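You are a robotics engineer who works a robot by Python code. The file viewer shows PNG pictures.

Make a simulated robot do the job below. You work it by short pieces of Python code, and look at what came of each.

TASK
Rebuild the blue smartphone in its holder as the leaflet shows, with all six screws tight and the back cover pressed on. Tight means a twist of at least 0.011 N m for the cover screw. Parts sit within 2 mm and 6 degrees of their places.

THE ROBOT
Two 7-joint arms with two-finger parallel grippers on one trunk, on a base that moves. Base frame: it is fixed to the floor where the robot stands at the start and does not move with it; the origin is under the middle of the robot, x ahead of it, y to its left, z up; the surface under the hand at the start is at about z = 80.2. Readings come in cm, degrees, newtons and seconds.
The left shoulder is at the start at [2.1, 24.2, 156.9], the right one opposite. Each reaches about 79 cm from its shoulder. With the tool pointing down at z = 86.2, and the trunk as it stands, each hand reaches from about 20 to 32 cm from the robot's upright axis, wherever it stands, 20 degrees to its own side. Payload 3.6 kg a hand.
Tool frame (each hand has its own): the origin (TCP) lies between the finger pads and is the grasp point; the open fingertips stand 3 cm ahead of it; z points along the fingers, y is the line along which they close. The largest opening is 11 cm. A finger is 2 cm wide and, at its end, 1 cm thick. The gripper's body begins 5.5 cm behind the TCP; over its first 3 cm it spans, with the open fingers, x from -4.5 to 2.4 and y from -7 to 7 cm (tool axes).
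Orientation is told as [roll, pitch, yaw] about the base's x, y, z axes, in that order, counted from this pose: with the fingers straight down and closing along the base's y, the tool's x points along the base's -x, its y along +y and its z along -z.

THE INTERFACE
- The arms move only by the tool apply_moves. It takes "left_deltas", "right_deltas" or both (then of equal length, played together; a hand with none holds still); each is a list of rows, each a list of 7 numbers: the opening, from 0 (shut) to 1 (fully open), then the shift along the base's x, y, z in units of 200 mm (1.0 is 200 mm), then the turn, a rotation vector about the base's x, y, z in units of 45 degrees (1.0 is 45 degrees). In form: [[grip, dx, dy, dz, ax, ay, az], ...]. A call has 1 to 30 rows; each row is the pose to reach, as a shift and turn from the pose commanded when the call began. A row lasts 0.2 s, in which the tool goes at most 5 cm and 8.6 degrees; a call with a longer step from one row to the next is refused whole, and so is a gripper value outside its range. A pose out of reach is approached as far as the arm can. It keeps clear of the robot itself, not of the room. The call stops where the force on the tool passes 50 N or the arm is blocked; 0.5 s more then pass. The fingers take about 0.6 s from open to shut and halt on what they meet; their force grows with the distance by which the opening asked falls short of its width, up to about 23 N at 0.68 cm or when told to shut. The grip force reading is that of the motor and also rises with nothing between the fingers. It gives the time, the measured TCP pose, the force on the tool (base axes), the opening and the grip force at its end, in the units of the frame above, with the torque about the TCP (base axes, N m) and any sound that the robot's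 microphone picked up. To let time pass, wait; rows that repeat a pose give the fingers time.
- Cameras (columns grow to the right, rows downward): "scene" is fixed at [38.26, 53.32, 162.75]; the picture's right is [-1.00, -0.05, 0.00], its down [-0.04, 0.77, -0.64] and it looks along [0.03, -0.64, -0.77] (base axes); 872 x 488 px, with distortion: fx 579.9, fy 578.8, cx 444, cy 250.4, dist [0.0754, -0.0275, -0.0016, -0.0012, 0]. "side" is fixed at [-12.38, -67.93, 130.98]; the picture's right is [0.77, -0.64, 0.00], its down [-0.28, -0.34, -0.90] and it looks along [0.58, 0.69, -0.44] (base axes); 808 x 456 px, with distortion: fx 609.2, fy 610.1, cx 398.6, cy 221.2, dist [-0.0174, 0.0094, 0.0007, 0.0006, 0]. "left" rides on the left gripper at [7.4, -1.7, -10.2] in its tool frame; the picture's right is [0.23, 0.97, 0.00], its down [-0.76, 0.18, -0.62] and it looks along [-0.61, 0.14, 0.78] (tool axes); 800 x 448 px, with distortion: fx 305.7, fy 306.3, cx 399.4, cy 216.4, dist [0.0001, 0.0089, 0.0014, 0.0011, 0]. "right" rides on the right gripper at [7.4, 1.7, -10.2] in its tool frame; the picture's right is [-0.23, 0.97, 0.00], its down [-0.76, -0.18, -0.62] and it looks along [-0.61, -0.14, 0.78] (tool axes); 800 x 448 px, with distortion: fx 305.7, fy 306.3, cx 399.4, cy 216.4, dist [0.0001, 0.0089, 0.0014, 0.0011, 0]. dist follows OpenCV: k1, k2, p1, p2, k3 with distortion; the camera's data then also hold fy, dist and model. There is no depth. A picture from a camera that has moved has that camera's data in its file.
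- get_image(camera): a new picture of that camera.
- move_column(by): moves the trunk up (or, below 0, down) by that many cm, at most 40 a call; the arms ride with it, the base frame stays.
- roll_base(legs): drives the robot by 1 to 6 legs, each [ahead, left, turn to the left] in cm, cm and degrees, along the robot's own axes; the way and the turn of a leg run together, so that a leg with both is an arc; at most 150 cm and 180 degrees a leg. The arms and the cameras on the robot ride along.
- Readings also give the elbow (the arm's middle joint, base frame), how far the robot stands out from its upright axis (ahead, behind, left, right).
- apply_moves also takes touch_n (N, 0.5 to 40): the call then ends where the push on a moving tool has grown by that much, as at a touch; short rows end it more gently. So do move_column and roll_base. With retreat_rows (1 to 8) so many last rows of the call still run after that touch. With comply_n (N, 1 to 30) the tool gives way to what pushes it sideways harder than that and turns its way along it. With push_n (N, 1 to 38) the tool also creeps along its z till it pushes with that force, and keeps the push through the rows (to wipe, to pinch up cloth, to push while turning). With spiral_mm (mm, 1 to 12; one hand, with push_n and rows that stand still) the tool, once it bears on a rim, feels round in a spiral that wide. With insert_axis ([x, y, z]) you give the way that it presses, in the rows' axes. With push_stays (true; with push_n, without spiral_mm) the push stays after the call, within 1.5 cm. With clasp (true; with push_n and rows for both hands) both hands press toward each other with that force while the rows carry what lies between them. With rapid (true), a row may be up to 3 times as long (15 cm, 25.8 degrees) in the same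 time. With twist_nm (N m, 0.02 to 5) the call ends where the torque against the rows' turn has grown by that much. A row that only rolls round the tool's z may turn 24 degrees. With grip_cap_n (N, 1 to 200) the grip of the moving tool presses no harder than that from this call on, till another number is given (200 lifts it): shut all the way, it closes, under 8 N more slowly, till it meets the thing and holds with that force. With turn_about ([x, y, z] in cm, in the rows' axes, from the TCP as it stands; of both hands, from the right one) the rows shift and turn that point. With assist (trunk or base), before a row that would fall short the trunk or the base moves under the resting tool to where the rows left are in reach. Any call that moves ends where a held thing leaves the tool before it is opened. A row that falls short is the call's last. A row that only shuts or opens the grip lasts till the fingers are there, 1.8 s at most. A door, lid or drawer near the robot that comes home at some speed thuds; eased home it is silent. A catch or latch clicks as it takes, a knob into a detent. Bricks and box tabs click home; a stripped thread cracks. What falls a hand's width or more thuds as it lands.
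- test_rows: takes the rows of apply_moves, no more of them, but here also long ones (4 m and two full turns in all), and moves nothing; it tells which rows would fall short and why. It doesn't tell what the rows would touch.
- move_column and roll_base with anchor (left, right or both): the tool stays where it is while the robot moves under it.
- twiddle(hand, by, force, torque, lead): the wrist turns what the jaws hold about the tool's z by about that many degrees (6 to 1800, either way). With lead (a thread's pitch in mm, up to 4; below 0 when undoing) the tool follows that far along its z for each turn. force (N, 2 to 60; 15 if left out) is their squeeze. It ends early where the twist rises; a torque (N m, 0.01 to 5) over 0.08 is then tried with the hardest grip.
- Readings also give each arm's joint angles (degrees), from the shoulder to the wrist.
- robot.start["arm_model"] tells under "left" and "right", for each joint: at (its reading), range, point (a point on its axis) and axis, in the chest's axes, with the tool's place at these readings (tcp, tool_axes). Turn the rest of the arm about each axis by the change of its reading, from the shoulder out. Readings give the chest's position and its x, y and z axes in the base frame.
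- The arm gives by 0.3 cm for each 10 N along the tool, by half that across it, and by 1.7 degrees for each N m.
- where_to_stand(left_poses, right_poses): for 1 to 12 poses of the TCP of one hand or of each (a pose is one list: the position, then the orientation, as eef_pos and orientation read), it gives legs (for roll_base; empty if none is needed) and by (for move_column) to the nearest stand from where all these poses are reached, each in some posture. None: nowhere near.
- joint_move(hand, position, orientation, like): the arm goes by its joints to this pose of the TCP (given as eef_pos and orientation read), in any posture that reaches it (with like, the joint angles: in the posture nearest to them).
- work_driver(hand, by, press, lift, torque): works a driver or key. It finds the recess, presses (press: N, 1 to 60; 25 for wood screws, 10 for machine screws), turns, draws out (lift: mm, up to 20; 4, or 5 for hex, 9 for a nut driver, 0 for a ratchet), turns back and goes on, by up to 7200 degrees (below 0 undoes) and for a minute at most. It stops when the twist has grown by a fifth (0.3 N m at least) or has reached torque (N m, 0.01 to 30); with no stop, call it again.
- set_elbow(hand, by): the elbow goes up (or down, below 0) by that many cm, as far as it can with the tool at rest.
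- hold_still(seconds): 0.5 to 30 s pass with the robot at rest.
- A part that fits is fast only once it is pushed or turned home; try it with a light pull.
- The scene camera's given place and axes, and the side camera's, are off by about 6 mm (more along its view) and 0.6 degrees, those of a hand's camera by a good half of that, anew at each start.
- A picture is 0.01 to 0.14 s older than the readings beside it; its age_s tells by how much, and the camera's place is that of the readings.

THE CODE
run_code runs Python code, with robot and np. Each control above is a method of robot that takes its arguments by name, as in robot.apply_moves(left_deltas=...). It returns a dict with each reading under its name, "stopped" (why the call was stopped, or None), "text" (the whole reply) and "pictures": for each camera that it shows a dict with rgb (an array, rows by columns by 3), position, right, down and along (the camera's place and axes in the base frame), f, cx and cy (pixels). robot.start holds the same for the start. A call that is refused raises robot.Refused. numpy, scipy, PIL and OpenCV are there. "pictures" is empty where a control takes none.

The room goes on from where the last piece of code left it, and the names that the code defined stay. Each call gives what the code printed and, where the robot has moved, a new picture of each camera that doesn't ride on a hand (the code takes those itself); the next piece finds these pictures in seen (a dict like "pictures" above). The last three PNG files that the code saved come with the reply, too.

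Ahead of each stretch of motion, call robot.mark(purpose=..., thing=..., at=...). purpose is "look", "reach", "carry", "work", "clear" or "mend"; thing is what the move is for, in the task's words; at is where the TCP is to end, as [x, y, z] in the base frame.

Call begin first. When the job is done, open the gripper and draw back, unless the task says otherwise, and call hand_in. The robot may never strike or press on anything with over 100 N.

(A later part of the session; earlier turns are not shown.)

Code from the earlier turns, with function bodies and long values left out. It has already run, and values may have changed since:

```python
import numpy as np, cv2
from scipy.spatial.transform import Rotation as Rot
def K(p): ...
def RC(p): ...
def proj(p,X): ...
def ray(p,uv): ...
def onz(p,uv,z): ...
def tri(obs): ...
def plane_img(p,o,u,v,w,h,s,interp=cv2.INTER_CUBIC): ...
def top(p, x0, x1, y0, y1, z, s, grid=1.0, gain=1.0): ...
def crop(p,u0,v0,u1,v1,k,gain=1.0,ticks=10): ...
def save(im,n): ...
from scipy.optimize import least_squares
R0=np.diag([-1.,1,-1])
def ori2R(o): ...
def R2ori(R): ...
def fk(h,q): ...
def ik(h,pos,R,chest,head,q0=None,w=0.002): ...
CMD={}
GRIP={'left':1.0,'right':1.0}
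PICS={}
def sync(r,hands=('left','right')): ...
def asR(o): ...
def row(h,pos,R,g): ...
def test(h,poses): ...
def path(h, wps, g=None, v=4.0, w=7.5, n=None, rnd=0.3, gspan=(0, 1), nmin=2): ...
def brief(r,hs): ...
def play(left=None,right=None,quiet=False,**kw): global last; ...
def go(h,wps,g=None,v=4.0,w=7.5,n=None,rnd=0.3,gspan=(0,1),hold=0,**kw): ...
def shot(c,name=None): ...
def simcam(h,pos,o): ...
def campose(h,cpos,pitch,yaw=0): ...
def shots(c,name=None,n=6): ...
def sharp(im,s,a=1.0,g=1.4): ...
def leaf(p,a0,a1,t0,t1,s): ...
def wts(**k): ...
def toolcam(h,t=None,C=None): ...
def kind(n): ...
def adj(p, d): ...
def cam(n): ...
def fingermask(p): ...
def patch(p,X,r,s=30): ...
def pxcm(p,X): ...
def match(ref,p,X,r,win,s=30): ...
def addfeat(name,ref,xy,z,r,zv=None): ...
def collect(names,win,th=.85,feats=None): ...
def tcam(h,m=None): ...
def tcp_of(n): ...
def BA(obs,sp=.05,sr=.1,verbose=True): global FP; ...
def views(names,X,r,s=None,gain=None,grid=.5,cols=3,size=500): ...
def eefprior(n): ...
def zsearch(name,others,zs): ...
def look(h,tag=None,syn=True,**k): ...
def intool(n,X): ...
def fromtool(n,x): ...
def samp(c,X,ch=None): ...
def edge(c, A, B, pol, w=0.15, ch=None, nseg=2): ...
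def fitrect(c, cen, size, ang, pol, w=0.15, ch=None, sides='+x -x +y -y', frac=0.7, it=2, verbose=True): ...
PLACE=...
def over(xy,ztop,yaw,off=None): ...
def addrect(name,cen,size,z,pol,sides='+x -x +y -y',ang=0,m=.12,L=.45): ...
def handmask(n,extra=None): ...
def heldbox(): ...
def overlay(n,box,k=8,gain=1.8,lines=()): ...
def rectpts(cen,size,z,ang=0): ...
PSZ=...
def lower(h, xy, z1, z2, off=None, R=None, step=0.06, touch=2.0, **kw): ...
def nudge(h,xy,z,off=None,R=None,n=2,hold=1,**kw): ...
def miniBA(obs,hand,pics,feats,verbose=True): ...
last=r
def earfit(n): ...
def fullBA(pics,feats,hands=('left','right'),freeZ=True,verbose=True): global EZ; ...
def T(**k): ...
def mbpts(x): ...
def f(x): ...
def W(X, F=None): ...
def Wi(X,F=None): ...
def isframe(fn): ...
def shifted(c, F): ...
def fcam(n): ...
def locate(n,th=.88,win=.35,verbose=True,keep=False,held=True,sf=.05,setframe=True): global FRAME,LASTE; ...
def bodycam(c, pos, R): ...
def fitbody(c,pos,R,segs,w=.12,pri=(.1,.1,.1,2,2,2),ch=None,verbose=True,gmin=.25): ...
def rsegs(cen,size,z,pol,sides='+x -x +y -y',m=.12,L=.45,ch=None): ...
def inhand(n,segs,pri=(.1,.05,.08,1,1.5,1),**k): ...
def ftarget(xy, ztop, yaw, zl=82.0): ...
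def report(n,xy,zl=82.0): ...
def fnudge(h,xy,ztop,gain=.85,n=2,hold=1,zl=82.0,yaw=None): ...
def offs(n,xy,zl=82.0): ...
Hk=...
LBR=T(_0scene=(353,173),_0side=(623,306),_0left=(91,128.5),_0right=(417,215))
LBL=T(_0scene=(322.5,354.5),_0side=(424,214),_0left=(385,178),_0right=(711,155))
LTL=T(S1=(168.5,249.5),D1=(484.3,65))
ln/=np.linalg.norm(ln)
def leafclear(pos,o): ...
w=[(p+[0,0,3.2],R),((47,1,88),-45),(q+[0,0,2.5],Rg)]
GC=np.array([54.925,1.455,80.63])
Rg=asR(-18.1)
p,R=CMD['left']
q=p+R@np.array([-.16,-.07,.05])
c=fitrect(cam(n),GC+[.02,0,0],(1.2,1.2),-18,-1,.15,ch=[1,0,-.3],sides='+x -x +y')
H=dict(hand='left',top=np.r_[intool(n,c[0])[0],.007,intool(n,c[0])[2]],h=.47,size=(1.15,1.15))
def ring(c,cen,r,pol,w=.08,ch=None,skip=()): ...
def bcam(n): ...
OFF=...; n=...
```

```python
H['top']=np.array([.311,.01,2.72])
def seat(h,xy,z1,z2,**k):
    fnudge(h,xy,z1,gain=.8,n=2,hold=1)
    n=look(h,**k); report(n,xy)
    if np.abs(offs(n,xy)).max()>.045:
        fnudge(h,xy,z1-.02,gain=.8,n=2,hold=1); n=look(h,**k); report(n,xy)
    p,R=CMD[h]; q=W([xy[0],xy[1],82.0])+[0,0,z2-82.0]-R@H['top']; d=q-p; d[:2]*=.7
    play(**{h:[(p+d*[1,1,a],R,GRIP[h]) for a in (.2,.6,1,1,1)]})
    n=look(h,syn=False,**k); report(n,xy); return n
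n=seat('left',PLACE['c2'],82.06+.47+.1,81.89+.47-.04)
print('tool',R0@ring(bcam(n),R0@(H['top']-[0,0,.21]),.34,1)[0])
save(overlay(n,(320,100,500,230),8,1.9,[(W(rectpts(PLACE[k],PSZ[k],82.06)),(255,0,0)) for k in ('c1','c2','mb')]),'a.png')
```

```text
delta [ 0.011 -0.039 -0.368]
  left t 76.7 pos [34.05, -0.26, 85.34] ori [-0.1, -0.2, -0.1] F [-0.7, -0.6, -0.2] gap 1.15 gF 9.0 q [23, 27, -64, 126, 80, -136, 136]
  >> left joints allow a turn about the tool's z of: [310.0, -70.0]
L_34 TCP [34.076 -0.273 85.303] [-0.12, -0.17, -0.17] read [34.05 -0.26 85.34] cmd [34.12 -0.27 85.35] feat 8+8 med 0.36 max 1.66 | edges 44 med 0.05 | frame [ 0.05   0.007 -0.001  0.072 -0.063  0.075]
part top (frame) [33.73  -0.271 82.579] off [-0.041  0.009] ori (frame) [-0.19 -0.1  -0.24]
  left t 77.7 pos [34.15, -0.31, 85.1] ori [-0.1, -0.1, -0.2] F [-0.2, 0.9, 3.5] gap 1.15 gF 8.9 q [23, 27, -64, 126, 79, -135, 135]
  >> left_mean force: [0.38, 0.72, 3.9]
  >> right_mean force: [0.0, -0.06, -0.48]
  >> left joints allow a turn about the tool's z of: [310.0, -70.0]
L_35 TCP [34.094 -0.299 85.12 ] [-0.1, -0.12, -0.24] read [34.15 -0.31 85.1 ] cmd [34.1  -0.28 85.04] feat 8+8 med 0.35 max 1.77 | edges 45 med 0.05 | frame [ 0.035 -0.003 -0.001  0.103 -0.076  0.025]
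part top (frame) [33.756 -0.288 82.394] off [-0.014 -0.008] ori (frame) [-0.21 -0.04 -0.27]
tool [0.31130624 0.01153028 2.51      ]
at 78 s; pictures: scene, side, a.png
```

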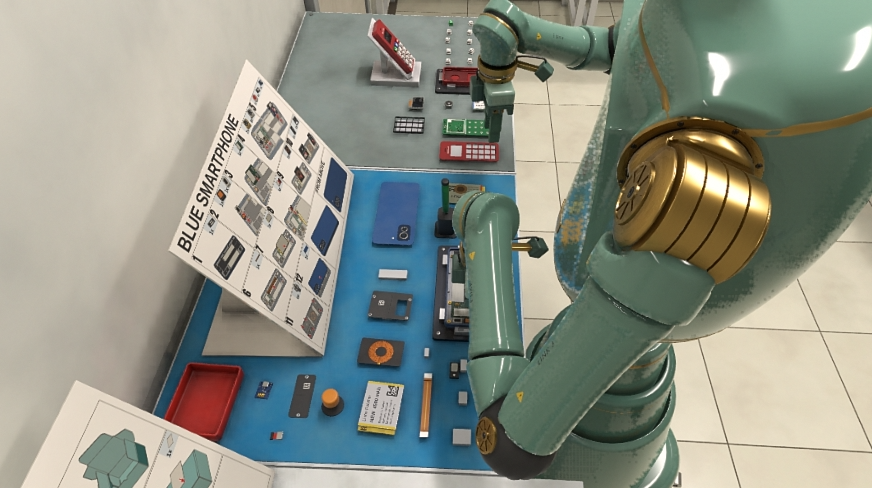

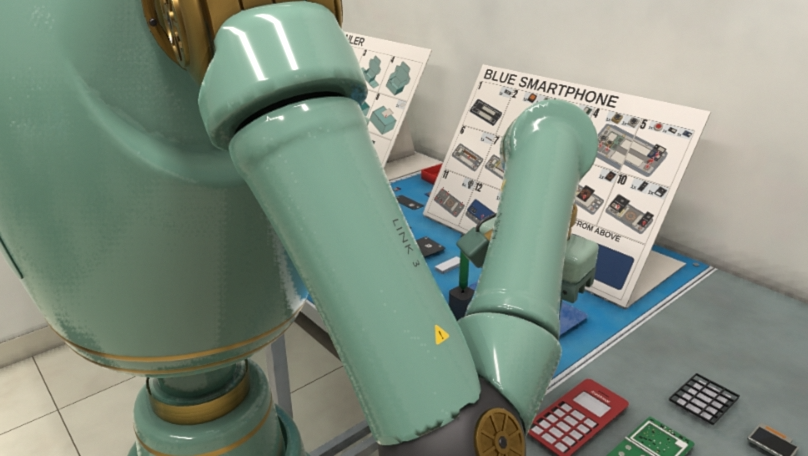

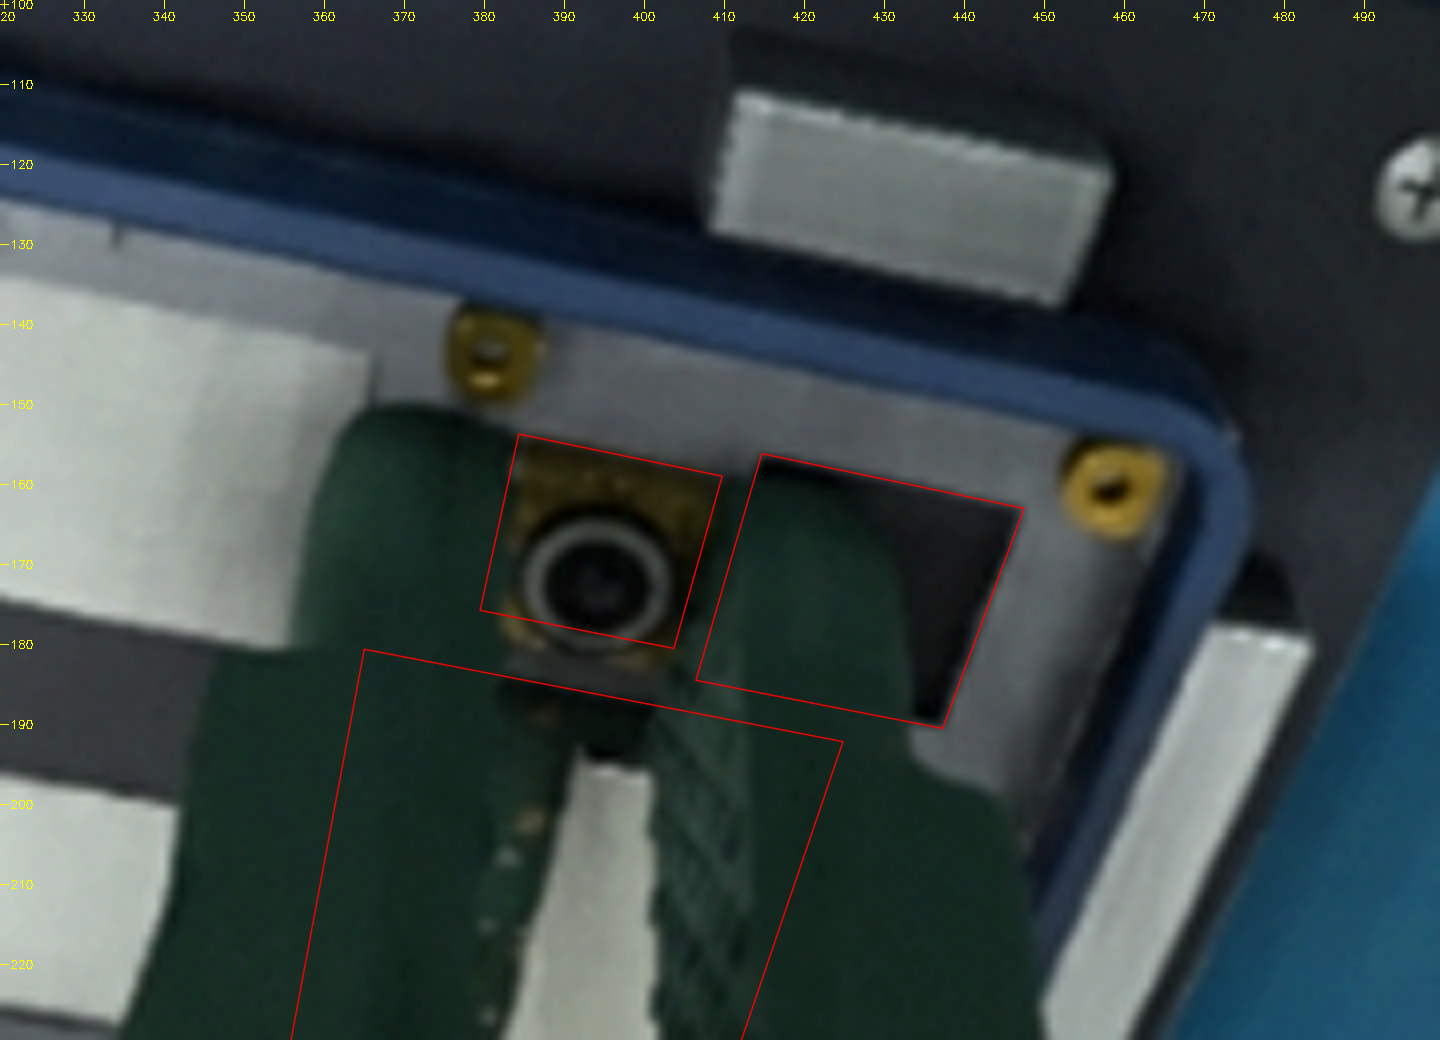

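```python
def release(h,g,unload=.1,up=2.5,g2=None):
    p,R=CMD[h]; q=p+[0,0,unload]
    pl=[(q,R,0.0),(q,R,g),(q,R,g),(q+[0,0,.15],R,g),(q+[0,0,.9],R,g),(q+[0,0,up*.8],R,g2 or g),(q+[0,0,up],R,g2 or g)]
    return play(**{h:pl})
robot.mark(purpose='clear',thing='gold rear camera',at=list(CMD['left'][0]+[0,0,3]))
release('left',.14,up=2.8,g2=.22); H={}
OFF|={'e_c2','pk2','q3'}
n=look('left')
print(ring(fcam(n),(33.77,-.28,82.58),.32,1))
save(crop(PICS[n],320,60,520,200,6,gain=1.9),'a.png')
BC=np.array([29.31,10.31,80.97])
for pit in (-29,-22,-15,-8,0):
    R=ori2R([0,pit,0]); q=BC-R@[0,0,2.8]
    print(pit,test('left',[(q-R[:,2]*3,R),(q,R)]))
for yaw in (-90,90,180):
    R=ori2R([0,-29,0])@Rot.from_euler('z',-yaw,degrees=True).as_matrix(); q=BC-R@[0,0,2.8]
    print('yaw',yaw,test('left',[(q-R[:,2]*3,R),(q,R)]))
```

```text
left t 79.5 pos [34.21, -0.34, 87.87] ori [-0.1, -0.1, -0.1] F [0.1, 0.9, -0.1] gap 2.44 gF 0.1 q [27, 28, -65, 130, 89, -142, 144]
  >> left joints allow a turn about the tool's z of: [310.0, -20.0]
L_36 TCP [34.122 -0.234 87.847] [-0.04, -0.12, -0.18] read [34.21 -0.34 87.87] cmd [34.1  -0.28 87.94] feat 10+8 med 0.32 max 1.30 | edges 51 med 0.05 | frame [ 0.032  0.005 -0.002  0.126 -0.094  0.059]
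(array([33.75327176, -0.29933746, 82.58      ]), np.float64(0.31801458981023994), np.float64(0.0024973257204771544))
-29 left hand would fall short: row 1, 2 (row 1: the arm would meet the robot's body; short by 9.7 cm and 21.0 degrees; the last pose is in reach with the trunk moved by 5.0 cm; with assist the robot looks for a place from which the rows are in reach)
-22 left hand would fall short: row 1, 2 (row 1: the arm would meet the robot's body; short by 8.5 cm and 14.0 degrees; the last pose is in reach with the trunk moved by 5.0 cm; with assist the robot looks for a place from which the rows are in reach)
-15 left hand would fall short: row 1 (row 1: the arm would meet the robot's body; short by 5.0 cm and 6.0 degrees; another posture of the arm reaches the last pose; with assist the robot looks for a place from which the rows are in reach)
-8 left hand would fall short: row 1 (row 1: joint 4 at its end (1 is at the shoulder); short by 2.5 cm and 2.0 degrees; another posture of the arm reaches the last pose; with assist the robot looks for a place from which the rows are in reach)
0 every row is in reach
yaw -90 left hand would fall short: row 1, 2 (row 1: the arm would meet the robot's body; short by 9.1 cm and 65.0 degrees; the last pose is in reach with the trunk moved by 5.0 cm; with assist the robot looks for a place from which the rows are in reach)
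yaw 90 left hand would fall short: row 1, 2 (row 1: the arm would meet the robot's body; short by 9.0 cm and 65.0 degrees; the last pose is in reach with the trunk moved by 5.0 cm; with assist the robot looks for a place from which the rows are in reach)
yaw 180 left hand would fall short: row 1, 2 (row 1: the arm would meet the robot's body; short by 9.2 cm and 126.0 degrees; the last pose is in reach with the trunk moved by 5.0 cm; with assist the robot looks for a place from which the rows are in reach)
at 79 s; pictures: scene, side, a.png
```

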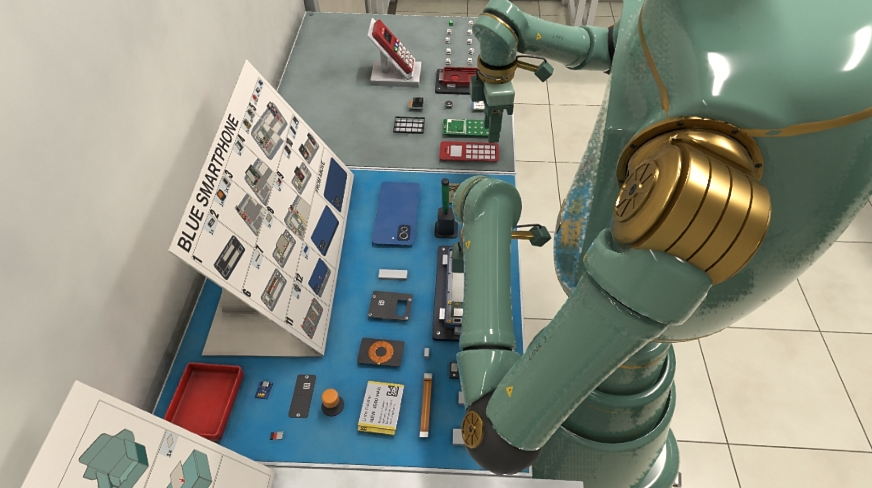

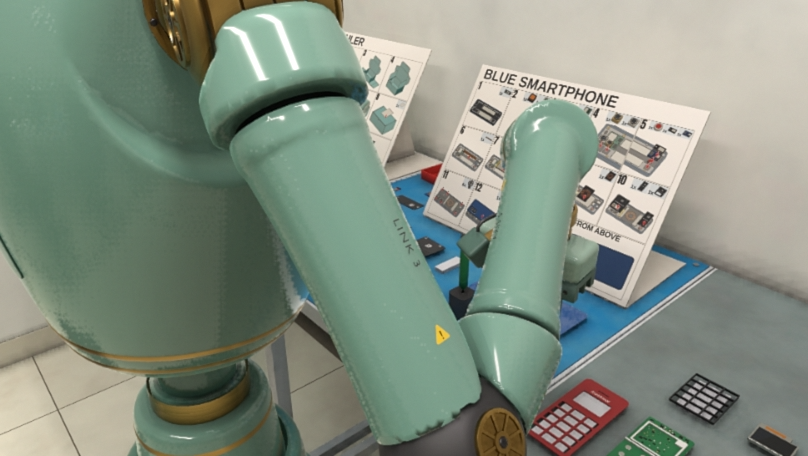

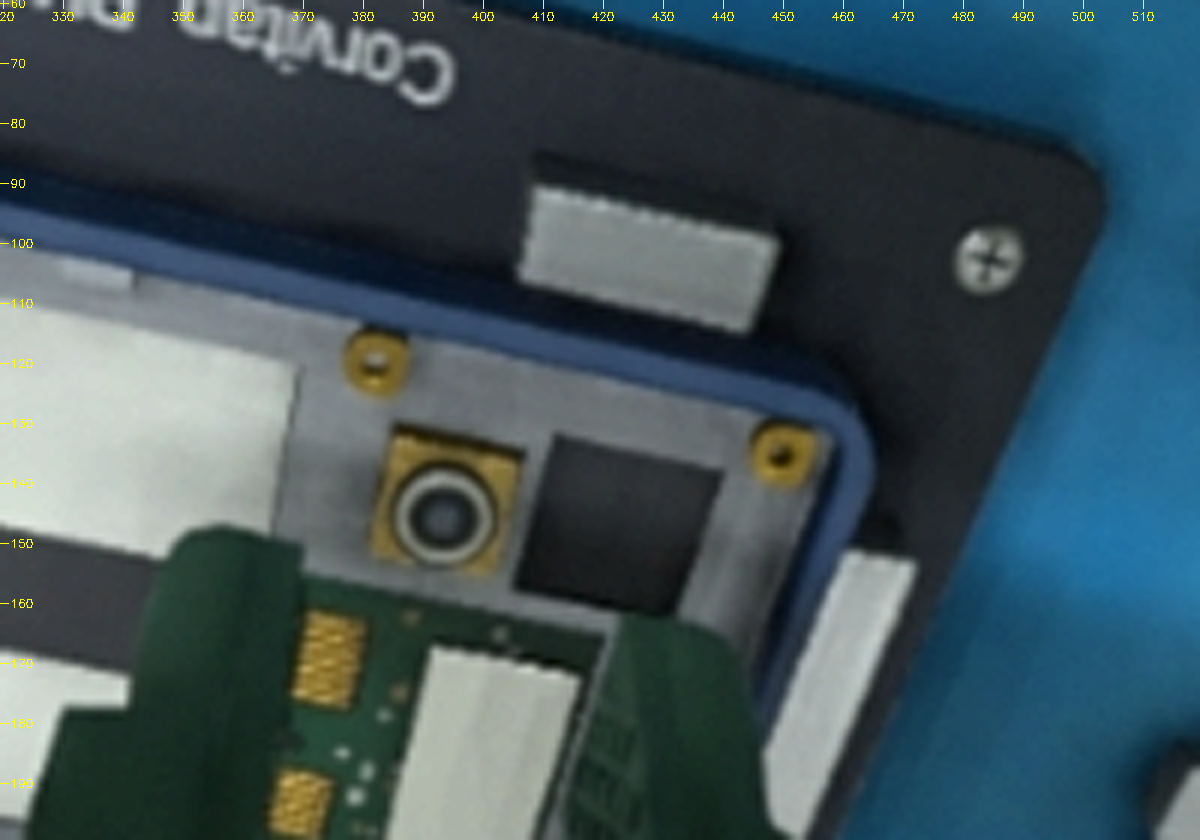

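```python
Rc=ori2R([0,-29,0]); q=BC-Rc@[0,0,2.8]; print(q)
wts(left_poses=[list(q)+[0,-29,0],list(q-Rc[:,2]*3)+[0,-29,0],[33.8,1.36,85.6,0,0,0],[30.7,14.7,84,0,0,0],[33.7,-11.2,85.2,0,0,0],[37.6,-11.2,85.2,0,0,0]])
print(last['chest position'],last['chest axes'],last['left_joint angles'])
for dz,cx,cy in ((0,10.86,-5.05),(8,9.2,-4.64),(12,8.6,-4.5),(19,8.05,-4.44)):
    qq,e=ik('left',q,Rc,np.array([cx,cy,126+dz]),-12.1,q0=last['left_joint angles']); pts=fk('left',qq)[2]; print(dz,qq.round(),round(e,2),'elbow',pts[3].round(1),'wrist',pts[5].round(1))
```

```text
[27.95253306 10.31       83.41893518]
{'left_poses': [[np.float64(27.952533063310256), np.float64(10.31), np.float64(83.41893517999031), 0, -29, 0], [np.float64(26.498104202571245), np.float64(10.31), np.float64(86.0427943014085), 0, -29, 0], [33.8, 1.36, 85.6, 0, 0, 0], [30.7, 14.7, 84, 0, 0, 0], [33.7, -11.2, 85.2, 0, 0, 0], [37.6, -11.2, 85.2, 0, 0, 0]]} 
   -> legs: [] by: 10.0
[10.87, -5.07, 125.78] [[0.9736, -0.2093, -0.0915], [0.2102, 0.9777, 0.0001], [0.0895, -0.0193, 0.9958]] [26.6, 27.6, -64.6, 129.6, 89.0, -142.5, 144.3]
0 [  21.   47. -106.  138.   25. -123.  154.] 0.0 elbow [  9.4  44.9 -22.2] wrist [  4.5  16.7 -26. ]
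8 [  23.   42. -108.  120.   17. -105.  150.] 0.0 elbow [ 10.7  43.2 -23.3] wrist [  6.2  16.6 -34. ]
12 [  23.   39. -110.  111.   13.  -97.  150.] 0.0 elbow [ 11.2  41.7 -24.2] wrist [  6.8  16.6 -38. ]
19 [  23.   32. -113.   92.    8.  -84.  152.] 0.0 elbow [ 11.7  38.3 -26.2] wrist [  7.4  16.7 -45. ]
at 79 s; pictures: scene, side
```

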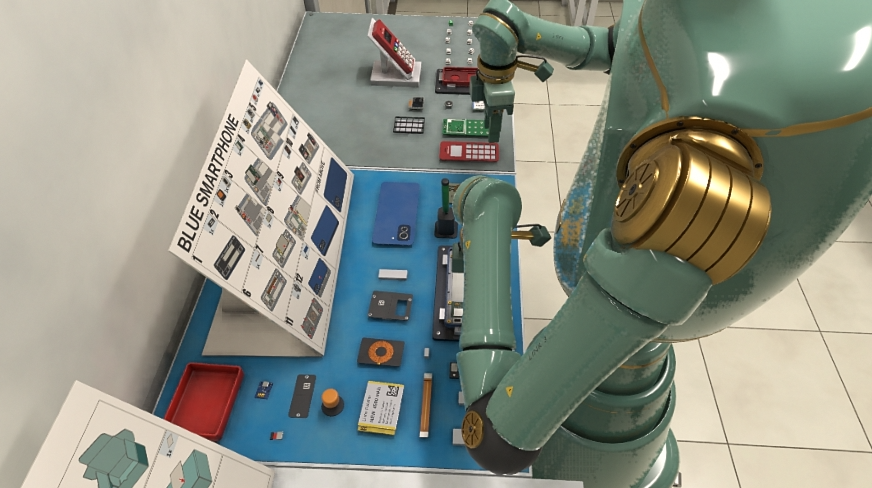

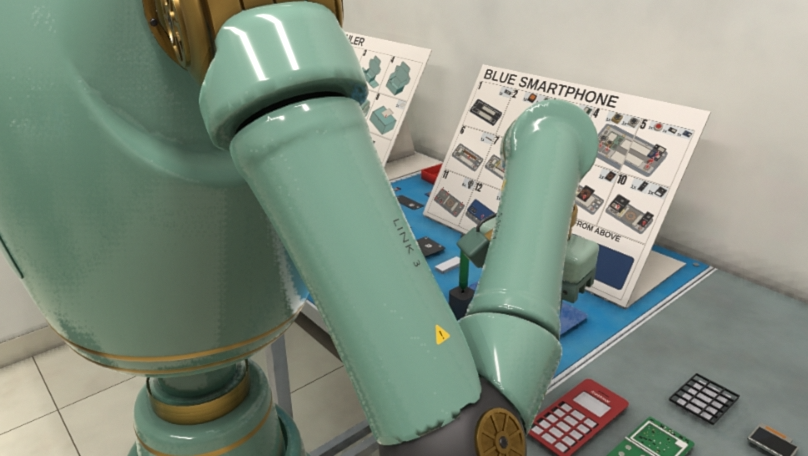

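```python
robot.mark(purpose='reach',thing='grey rear camera',at=list(q))
def column(by,anchor=None):
    global last
    old={h:(CMD[h],np.array(last[h+'_eef_pos'])) for h in CMD}
    r=robot.move_column(by=by,**({'anchor':anchor} if anchor else {})); last=r; brief(r,['left','right']); print(r['chest position'],r['left_elbow'],r['right_elbow']); sync(r); return r
column(14,'left')
w=[((30,7,88),[0,-15,0]),(q-Rc[:,2]*3,Rc)]
print(test('left',w+[(q,Rc)]))
```

```text
left t 82.2 pos [34.18, -0.32, 87.8] ori [0.0, -0.1, -0.2] F [0.3, -0.1, 0.3] gap 2.44 gF 0.1 q [16, 24, -66, 102, 56, -104, 108]
  right t 82.2 pos [32.05, -36.04, 106.87] ori [0.2, 0.3, 10.2] F [0.5, 0.6, 0.0] gap 3.32 gF 0.1 q [9, 35, -19, 129, 148, 163, 124]
[8.37, -4.53, 139.74] [25.99, 27.07, 111.54] [7.76, -46.9, 114.01]
every row is in reach
at 82 s; pictures: scene, side
```

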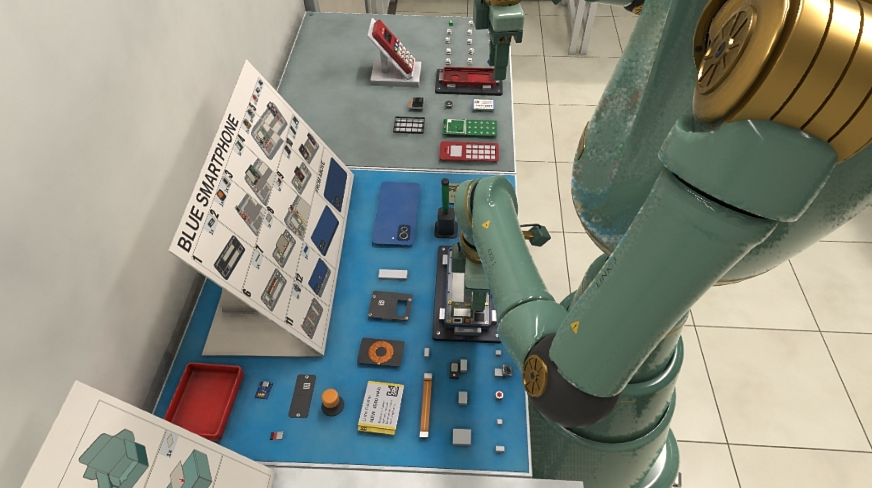

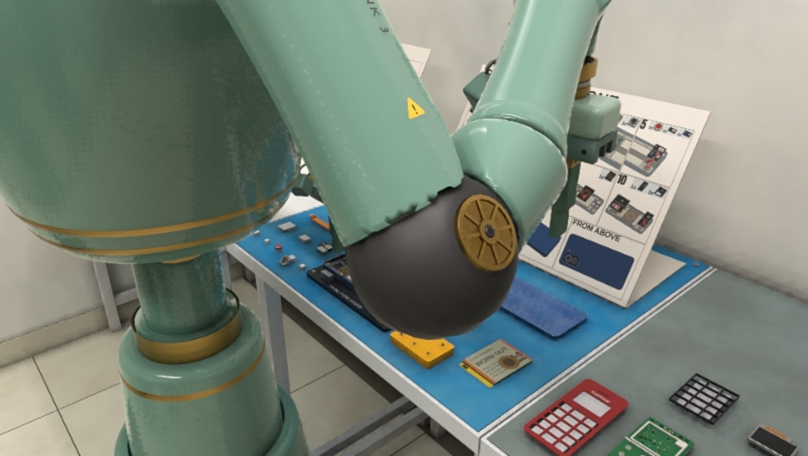

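```python
go('left',w,g=.21,hold=2,v=3)
n=look('left')
Rm=Rot.from_euler('xyz',[0,-29,0],degrees=True).as_matrix()
cb=bodycam(cam(n),BC,Rm)
save(np.hstack([crop(PICS[n],340,90,460,210,7,gain=1.8),top(cb,-1.5,1.5,-1.5,1.5,0,280,grid=.5,gain=1.8)[:840]]),'a.png')
```

```text
left t 84.3 pos [26.47, 10.15, 86.09] ori [0.1, -29.0, 0.1] F [0.0, 1.0, -0.4] gap 2.32 gF 0.1 q [-2, 41, -79, 113, 0, -90, 128]
  >> left_mean force: [-0.24, -0.23, 0.27]
  >> right_mean force: [-0.04, 0.16, -0.21]
  >> left joints allow a turn about the tool's z of: [360.0, -130.0]
L_37 TCP [26.368 10.252 86.145] [0.11, -29.03, 0.08] read [26.47 10.15 86.09] cmd [26.5  10.31 86.04] feat 5+0 med 0.48 max 0.88 | edges 20 med 0.13 | frame [ 0.053  0.033 -0.     0.083 -0.008  0.081]
at 84 s; pictures: scene, side, a.png
```

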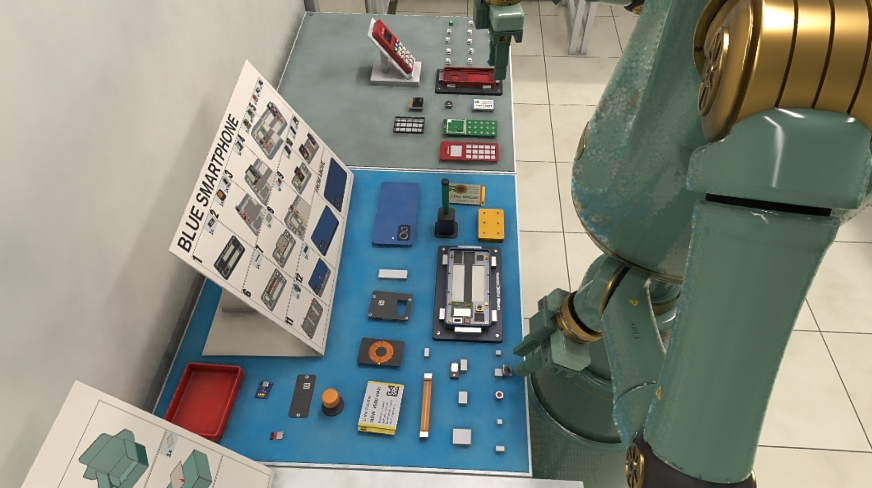

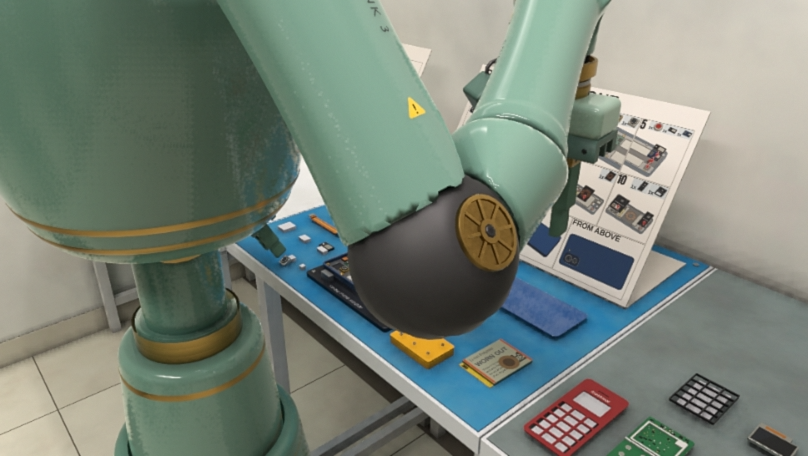

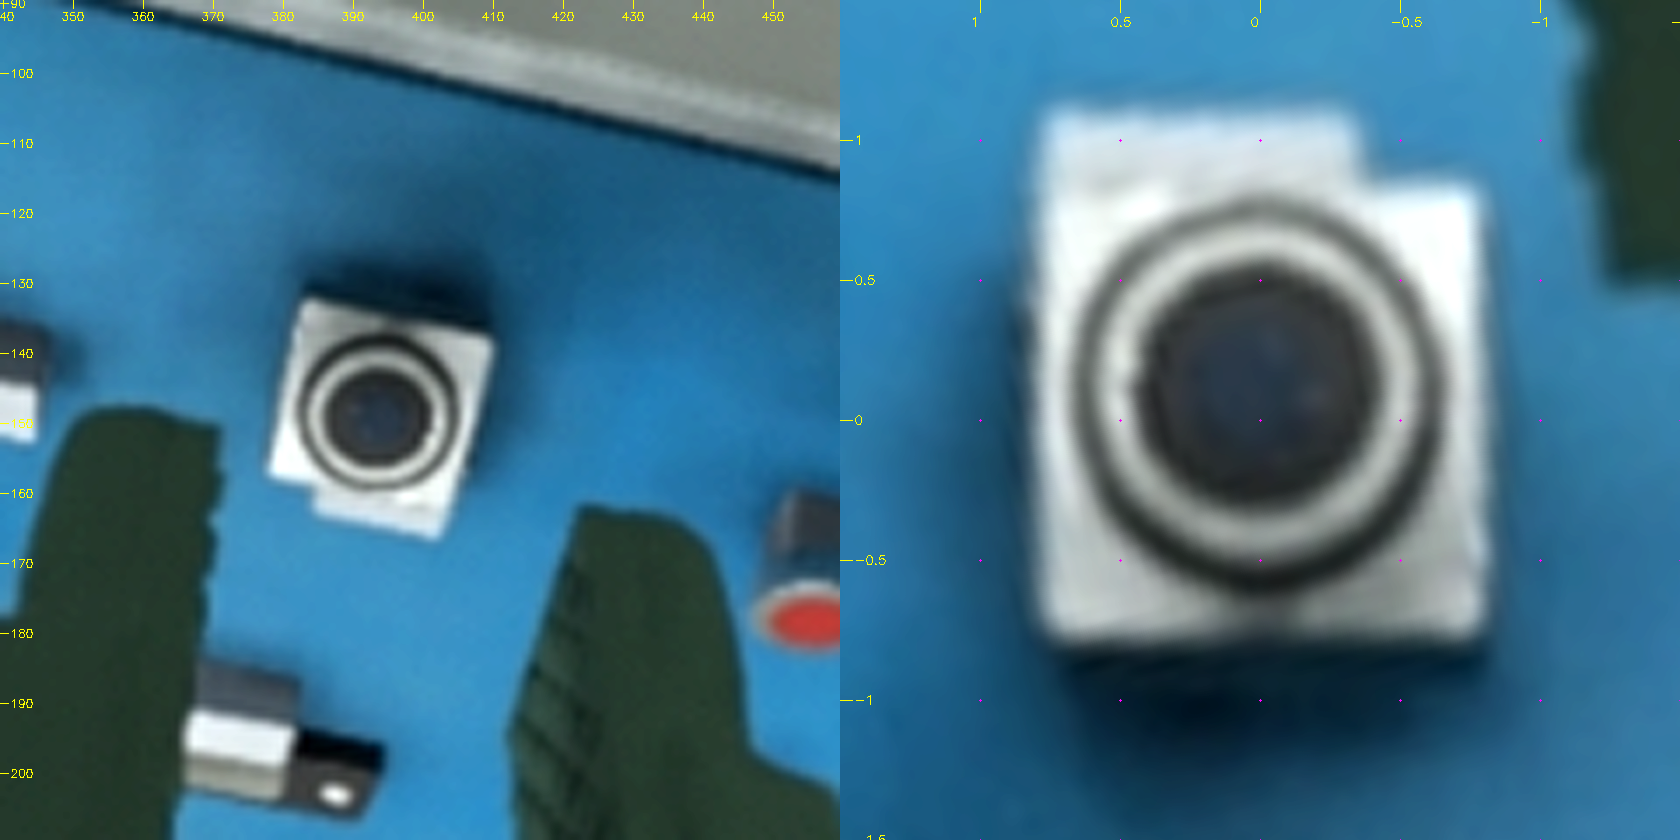

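```python
def rigid(pk,model,x0,sg=None):
    cs={n:cam(n.lstrip('_')) for k in pk for n in pk[k]}
    def pts(x): R=Rot.from_euler('xyz',x[3:6],degrees=True).as_matrix(); return {k:x[:3]+R@np.array(v) for k,v in model(*x[6:]).items()}
    def f(x): Q=pts(x); return np.concatenate([(proj(cs[n],Q[k])-uv) for k in pk for n,uv in pk[k].items()])
    s=least_squares(f,np.array(x0,float),loss='soft_l1',f_scale=.4); print(s.x.round(3),'rms',np.std(s.fun).round(2)); return s.x,pts(s.x)
pk={'mm':{n:(382.8,131.7),'R_14':(546.8,218.2),'_0scene':(510.3,366.5),'_0side':(283.3,264.8)},'mp':{n:(410.5,138),'_0scene':(511.3,375.5),'_0side':(278,261)},
'pm':{n:(377.7,157.3),'R_14':(531.3,228.5),'_0scene':(502.6,363.7),'_0side':(290,258.3)},'pp':{'_0scene':(502.6,372.5),'_0side':(285,254.3)},
'pmb':{'R_14':(525.8,226.3)},'mmb':{'R_14':(540,216.2)},'lens':{n:(393.7,149),'R_14':(540.3,232.7),'_0scene':(508,368.8),'_0side':(283.8,258.5)}}
x,Q=rigid(pk,lambda a,h,l:dict(mm=(-a/2,-a/2,0),mp=(-a/2,a/2,0),pm=(a/2,-a/2,0),pp=(a/2,a/2,0),pmb=(a/2,-a/2,-h),mmb=(-a/2,-a/2,-h),lens=(0,0,l)),[*BC,0,-29,0,1.58,.5,.2]); print({k:v.round(2) for k,v in Q.items()})
BC=x[:3]; Rc=ori2R([0,x[4],x[5]]); q=BC-Rc@[0,0,2.81]
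go('left',[(q-Rc[:,2]*.9,Rc),(q,Rc)],v=1.3,hold=2)
n=look('left'); print(intool(n,BC))
Rm=Rot.from_euler('xyz',[0,x[4],x[5]],degrees=True).as_matrix(); cb=bodycam(cam(n),BC,Rm)
print(ring(cb,(0,0,x[8]),.44,1))
save(np.hstack([crop(PICS[n],340,110,460,230,7,gain=1.8),top(cb,-1.5,1.5,-1.5,1.5,0,280,grid=.5,gain=1.8)[:840]]),'a.png')
```

```text
[ 29.308  10.305  80.992   1.064 -31.248  -0.304   1.573   0.495   0.164] rms 0.3
{'mm': array([28.64,  9.52, 80.57]), 'mp': array([28.63, 11.09, 80.6 ]), 'pm': array([29.98,  9.52, 81.39]), 'pp': array([29.98, 11.09, 81.41]), 'pmb': array([30.24,  9.52, 80.96]), 'mmb': array([28.9 ,  9.53, 80.15]), 'lens': array([29.22, 10.3 , 81.13])}
  left t 85.9 pos [27.92, 10.34, 83.31] ori [-0.2, -31.4, -0.2] F [-0.5, -1.0, 0.4] gap 2.32 gF 0.1 q [-1, 39, -80, 105, -4, -84, 129]
  >> left_mean force: [0.02, 0.19, -0.06]
  >> right_mean force: [0.03, -0.11, -0.27]
  >> left joints allow a turn about the tool's z of: [350.0, -130.0]
L_38 TCP [27.894 10.414 83.38 ] [-0.23, -31.35, -0.19] read [27.92 10.34 83.31] cmd [27.85 10.31 83.39] feat 5+0 med 0.32 max 0.78
[ 0.03531504 -0.09290693  2.77574143]
(array([0.03409458, 0.00661662, 0.16434226]), np.float64(0.4428446346496778), np.float64(0.009493295891256649))
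at 86 s; pictures: scene, side, a.png
```

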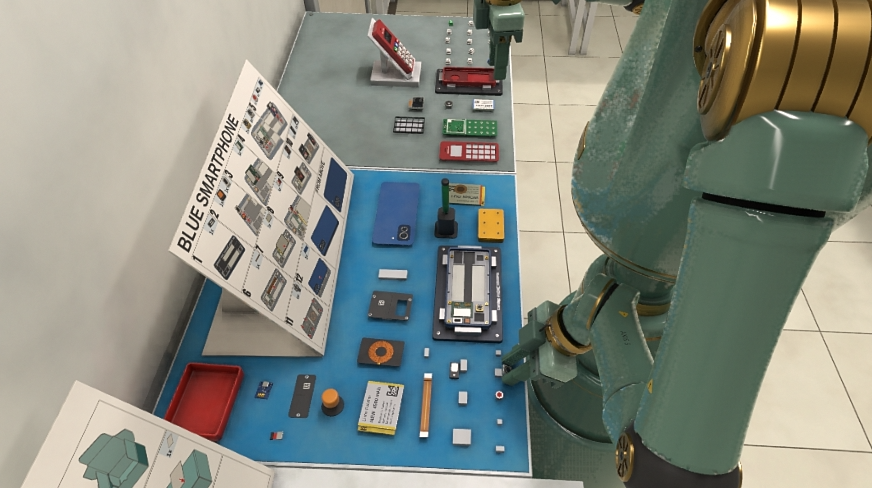

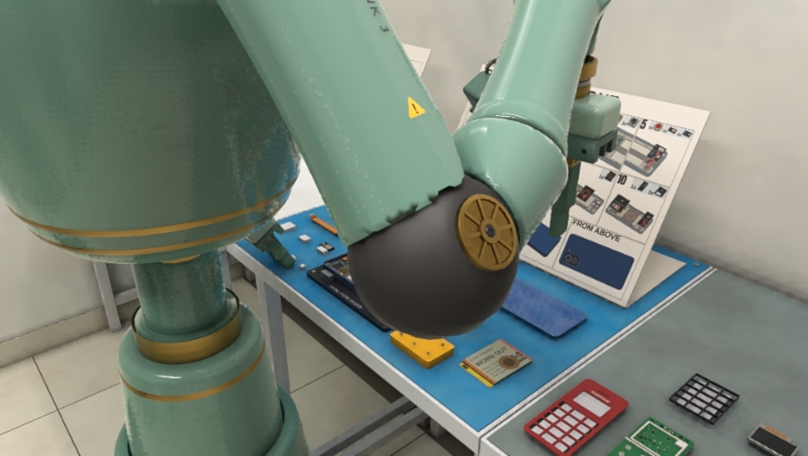

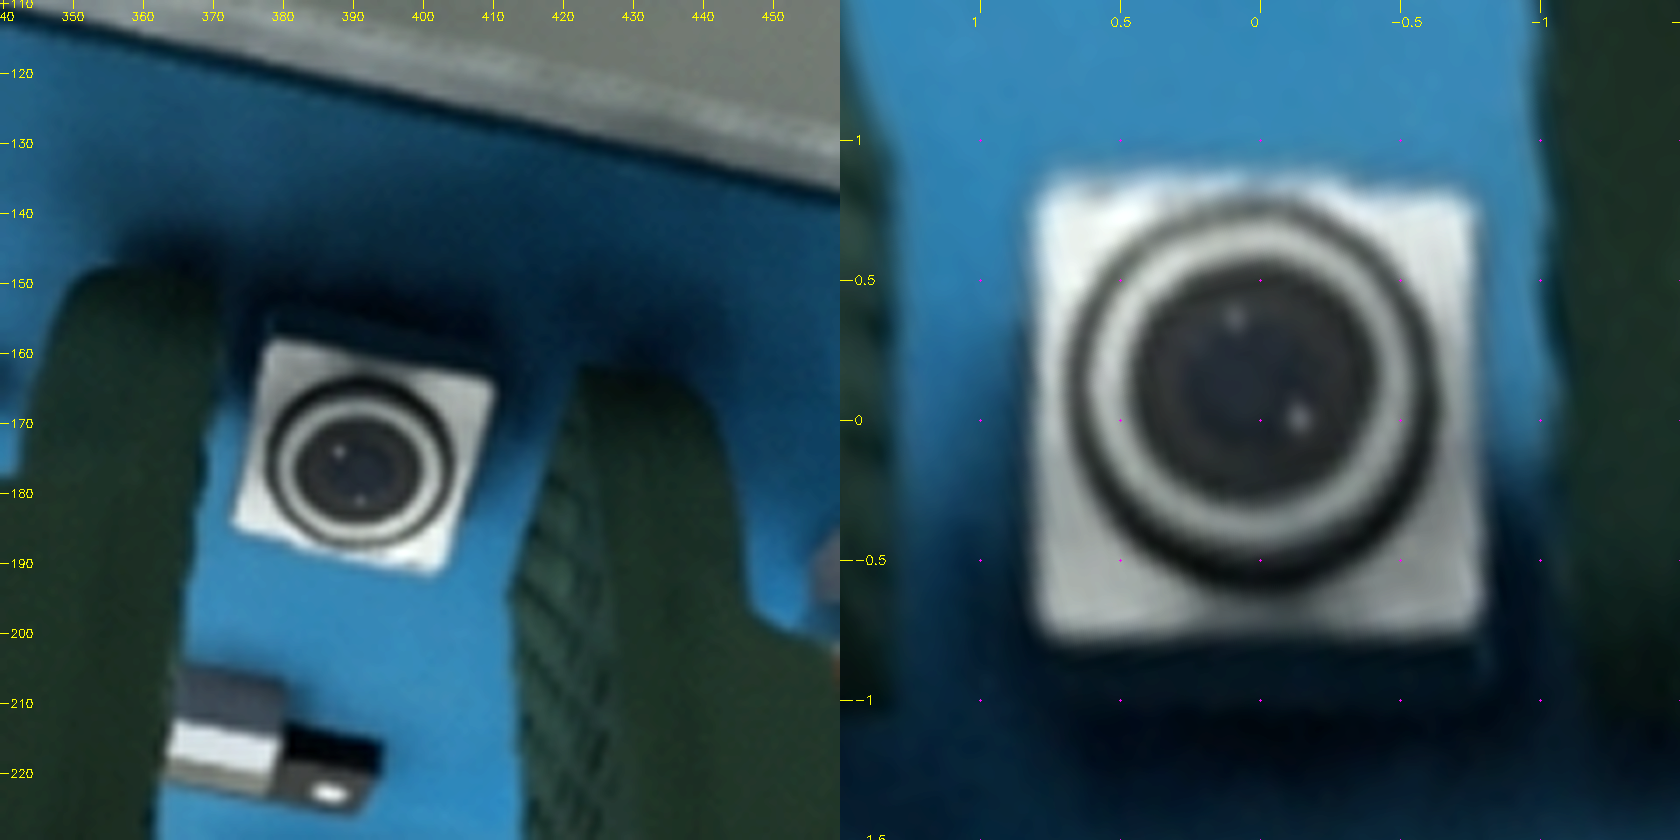

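```python
p,R=CMD['left']; q=p+R@np.array([0,-.06,-.02])
play(left=[(q,R,GRIP['left']),(q,R,0.0),(q,R,0.0)],grip_cap_n=8)
n=look('left'); z=intool(n,BC)[2]; print(intool(n,BC))
def lensfit(n,z,r=.44,l=.215):
    X=R0@ring(bcam(n),R0@(np.r_[H['top'][:2],z-l]),r,1)[0]; c=fitrect(bcam(n),R0@np.r_[H['top'][:2],z],H['size'],0,-1,.12,sides='+x -x',verbose=False,frac=.85)
    print('lens',X.round(3),'body',(R0@c[0]).round(3),c[1].round(3),round(c[2],2)); return X
H=dict(hand='left',top=np.array([0.02,.01,z]),h=.48,size=(1.55,1.55))
X=lensfit(n,z); H['top'][0]=X[0]
if 1.45<last['left_finger_gap']<1.65:
    tg=ftarget(PLACE['c1'],83.25,0)
    robot.mark(purpose='carry',thing='grey rear camera',at=list(tg[0]-[0,0,.4]))
    w=[(q-R[:,2]*1.5+[0,0,2],R),((32,4,88),[0,-8,0]),(tg[0]+[0,0,1.0],0),tg]; print(test('left',w))
    go('left',w,v=2.5,hold=2)
    n=look('left'); report(n,PLACE['c1']); lensfit(n,z)
    save(overlay(n,(300,100,480,230),8,1.9,[(W(rectpts(PLACE[k],PSZ[k],82.06)),(255,0,0)) for k in ('c1','c2','mb')]),'a.png')
```

```text
left t 87.4 pos [27.84, 10.31, 83.34] ori [-0.1, -31.4, -0.3] F [-0.6, -0.2, 0.1] gap 1.55 gF 6.6 q [0, 39, -80, 105, -4, -84, 128]
  >> left_mean force: [0.23, 0.05, -0.37]
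  >> right_mean force: [0.11, 0.34, -0.12]
  >> left joints allow a turn about the tool's z of: [350.0, -130.0]
L_39 TCP [27.93  10.346 83.352] [-0.11, -31.34, -0.3] read [27.84 10.31 83.34] cmd [27.88 10.35 83.4 ] feat 5+0 med 0.43 max 0.76
[ 0.05057539 -0.0288453   2.73246986]
lens [-0.003  0.005  2.517] body [-0.031  0.01   2.732] [1.604 1.55 ] -0.55
every row is in reach
  left t 89.6 pos [33.85, 1.25, 86.23] ori [0.2, -0.1, -0.2] F [1.0, 0.2, -0.2] gap 1.55 gF 6.5 q [15, 26, -66, 100, 53, -99, 106]
  >> left_mean force: [0.07, 0.03, -0.32]
  >> right_mean force: [-0.24, 0.14, 0.38]
  >> left joints allow a turn about the tool's z of: [310.0, -100.0]
L_40 TCP [33.865  1.313 86.126] [0.23, -0.06, -0.18] read [33.85  1.25 86.23] cmd [33.81  1.38 85.99] feat 9+7 med 0.40 max 1.08 | edges 45 med 0.05 | frame [ 0.05   0.004  0.001  0.11  -0.049  0.056]
part top (frame) [33.828  1.334 83.382] off [ 0.056 -0.031] ori (frame) [ 0.12 -0.01 -0.23]
lens [-0.002  0.007  2.517] body [0.071 0.016 2.732] [1.488 1.55 ] -0.75
at 90 s; pictures: scene, side, a.png
```

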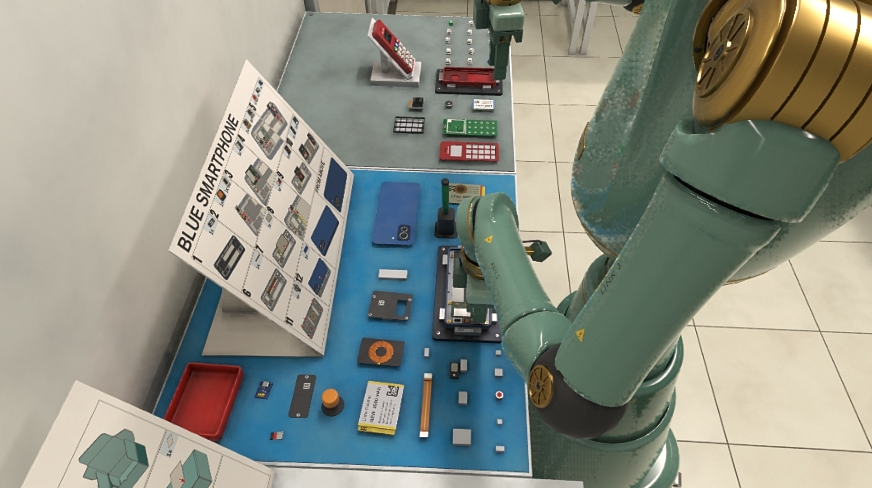

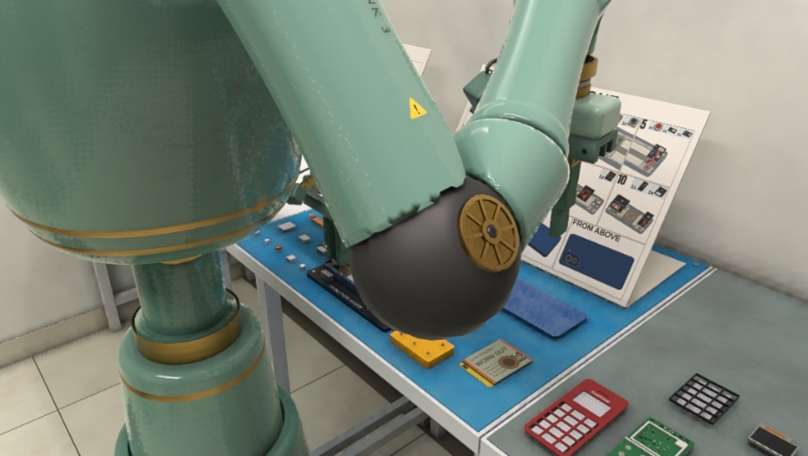

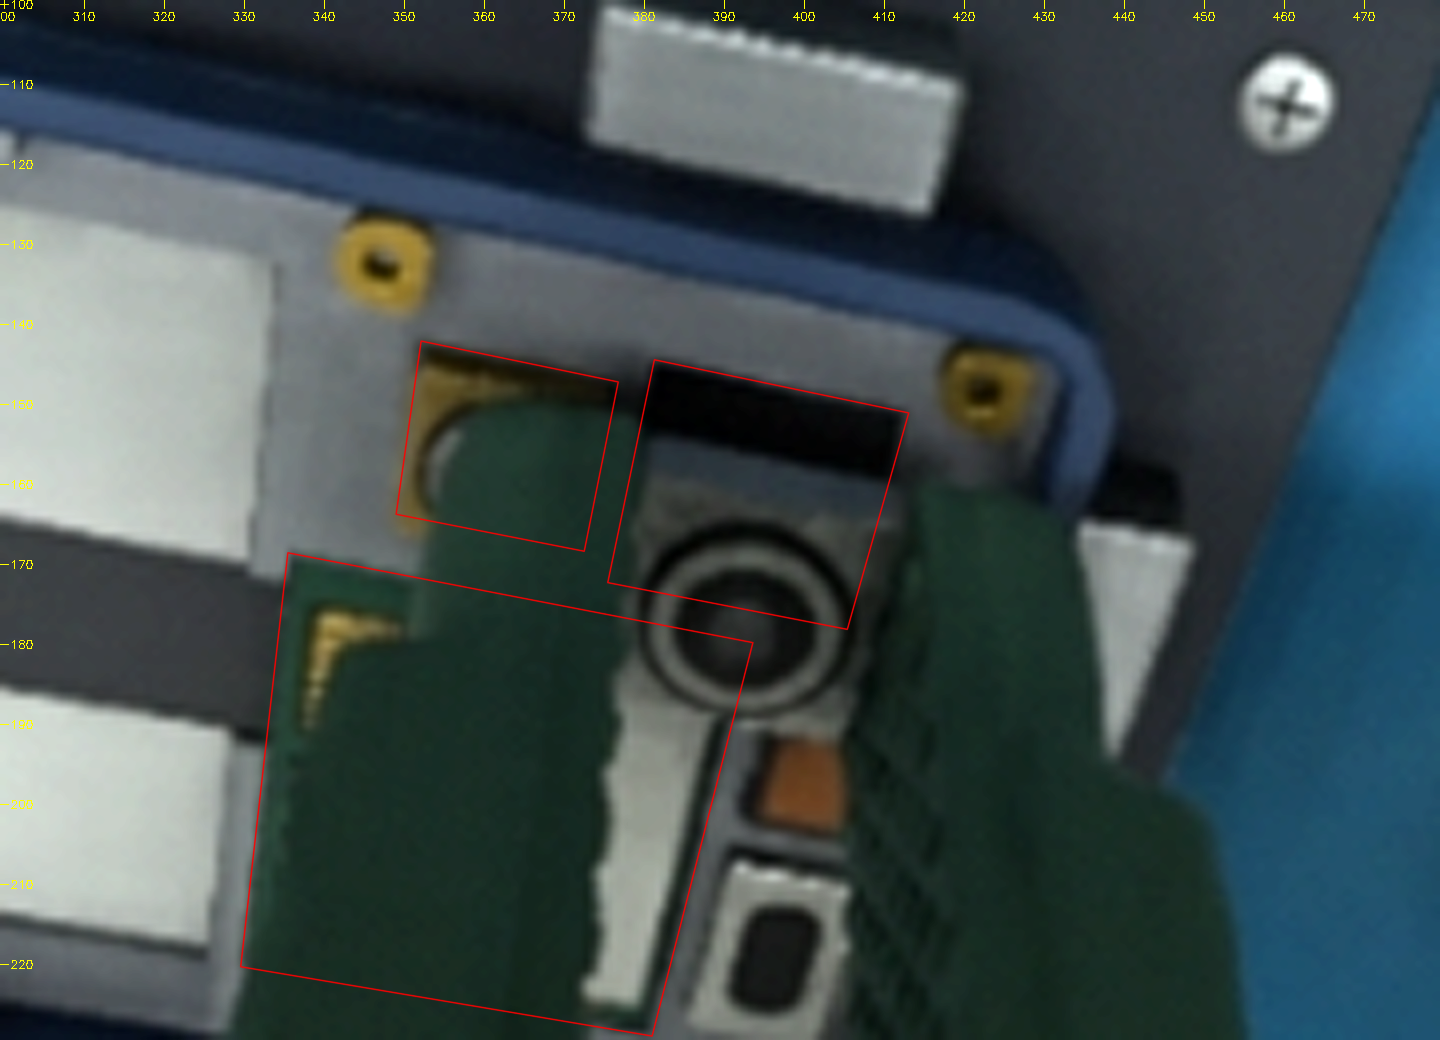

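```python
H['top']=np.array([-.015,.008,2.755])
def centre(h,xy,ztop,tol=.025,tries=3,**k):
    for i in range(tries):
        fnudge(h,xy,ztop-.015*i,gain=.8,n=2,hold=1); n=look(h,**k); report(n,xy)
        if np.abs(offs(n,xy)).max()<tol: return n,True
    return n,False
def letgo(h,g,thing):
    global H,Hk
    p,R=CMD[h]; robot.mark(purpose='clear',thing=thing,at=list(p+[0,0,2.5]))
    play(**{h:[(p,R,g),(p,R,g)]}); Hk=H; H={}
n,ok=centre('left',PLACE['c1'],82.91)
if ok:
    letgo('left',.17,'grey rear camera')
    OFF|={'e_c1','pk1','q13'}
    n=look('left'); print(ring(fcam(n),(33.77,1.363,82.58),.44,1,w=.12))
save(overlay(n,(300,100,480,230),8,1.9,[(W(rectpts(PLACE[k],PSZ[k],82.06)),(255,0,0)) for k in ('c1','c2','mb')]),'a.png')
```

```text
delta [-0.055  0.027 -0.449]
  left t 90.3 pos [33.79, 1.26, 85.61] ori [0.2, -0.2, -0.1] F [-0.3, 0.1, 2.7] gap 1.55 gF 6.9 q [15, 26, -66, 100, 52, -98, 105]
  >> left joints allow a turn about the tool's z of: [310.0, -100.0]
L_41 TCP [33.792  1.348 85.672] [0.21, -0.19, -0.11] read [33.79  1.26 85.61] cmd [33.81  1.34 85.68] feat 9+7 med 0.41 max 1.24 | edges 43 med 0.06 | frame [ 0.044  0.004  0.002  0.13  -0.084  0.077]
part top (frame) [33.781  1.367 82.904] off [0.009 0.002] ori (frame) [ 0.08 -0.11 -0.18]
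  left t 90.9 pos [33.81, 1.22, 85.62] ori [0.2, 0.4, -0.1] F [-0.5, 0.3, 1.5] gap 1.84 gF 0.1 q [15, 26, -66, 99, 53, -98, 105]
  >> left_mean force: [0.28, -0.61, 2.19]
  >> right_mean force: [0.37, 0.31, 0.2]
  >> left joints allow a turn about the tool's z of: [310.0, -100.0]
L_42 TCP [33.799  1.298 85.689] [0.25, 0.41, -0.09] read [33.81  1.22 85.62] cmd [33.79  1.35 85.67] feat 8+8 med 0.47 max 1.12 | edges 42 med 0.04 | frame [ 0.032 -0.01   0.001  0.173 -0.046  0.086]
(array([33.75062754,  1.36824631, 82.58      ]), np.float64(0.4335799954827845), np.float64(0.008559027310168565))
at 91 s; pictures: scene, side, a.png
```

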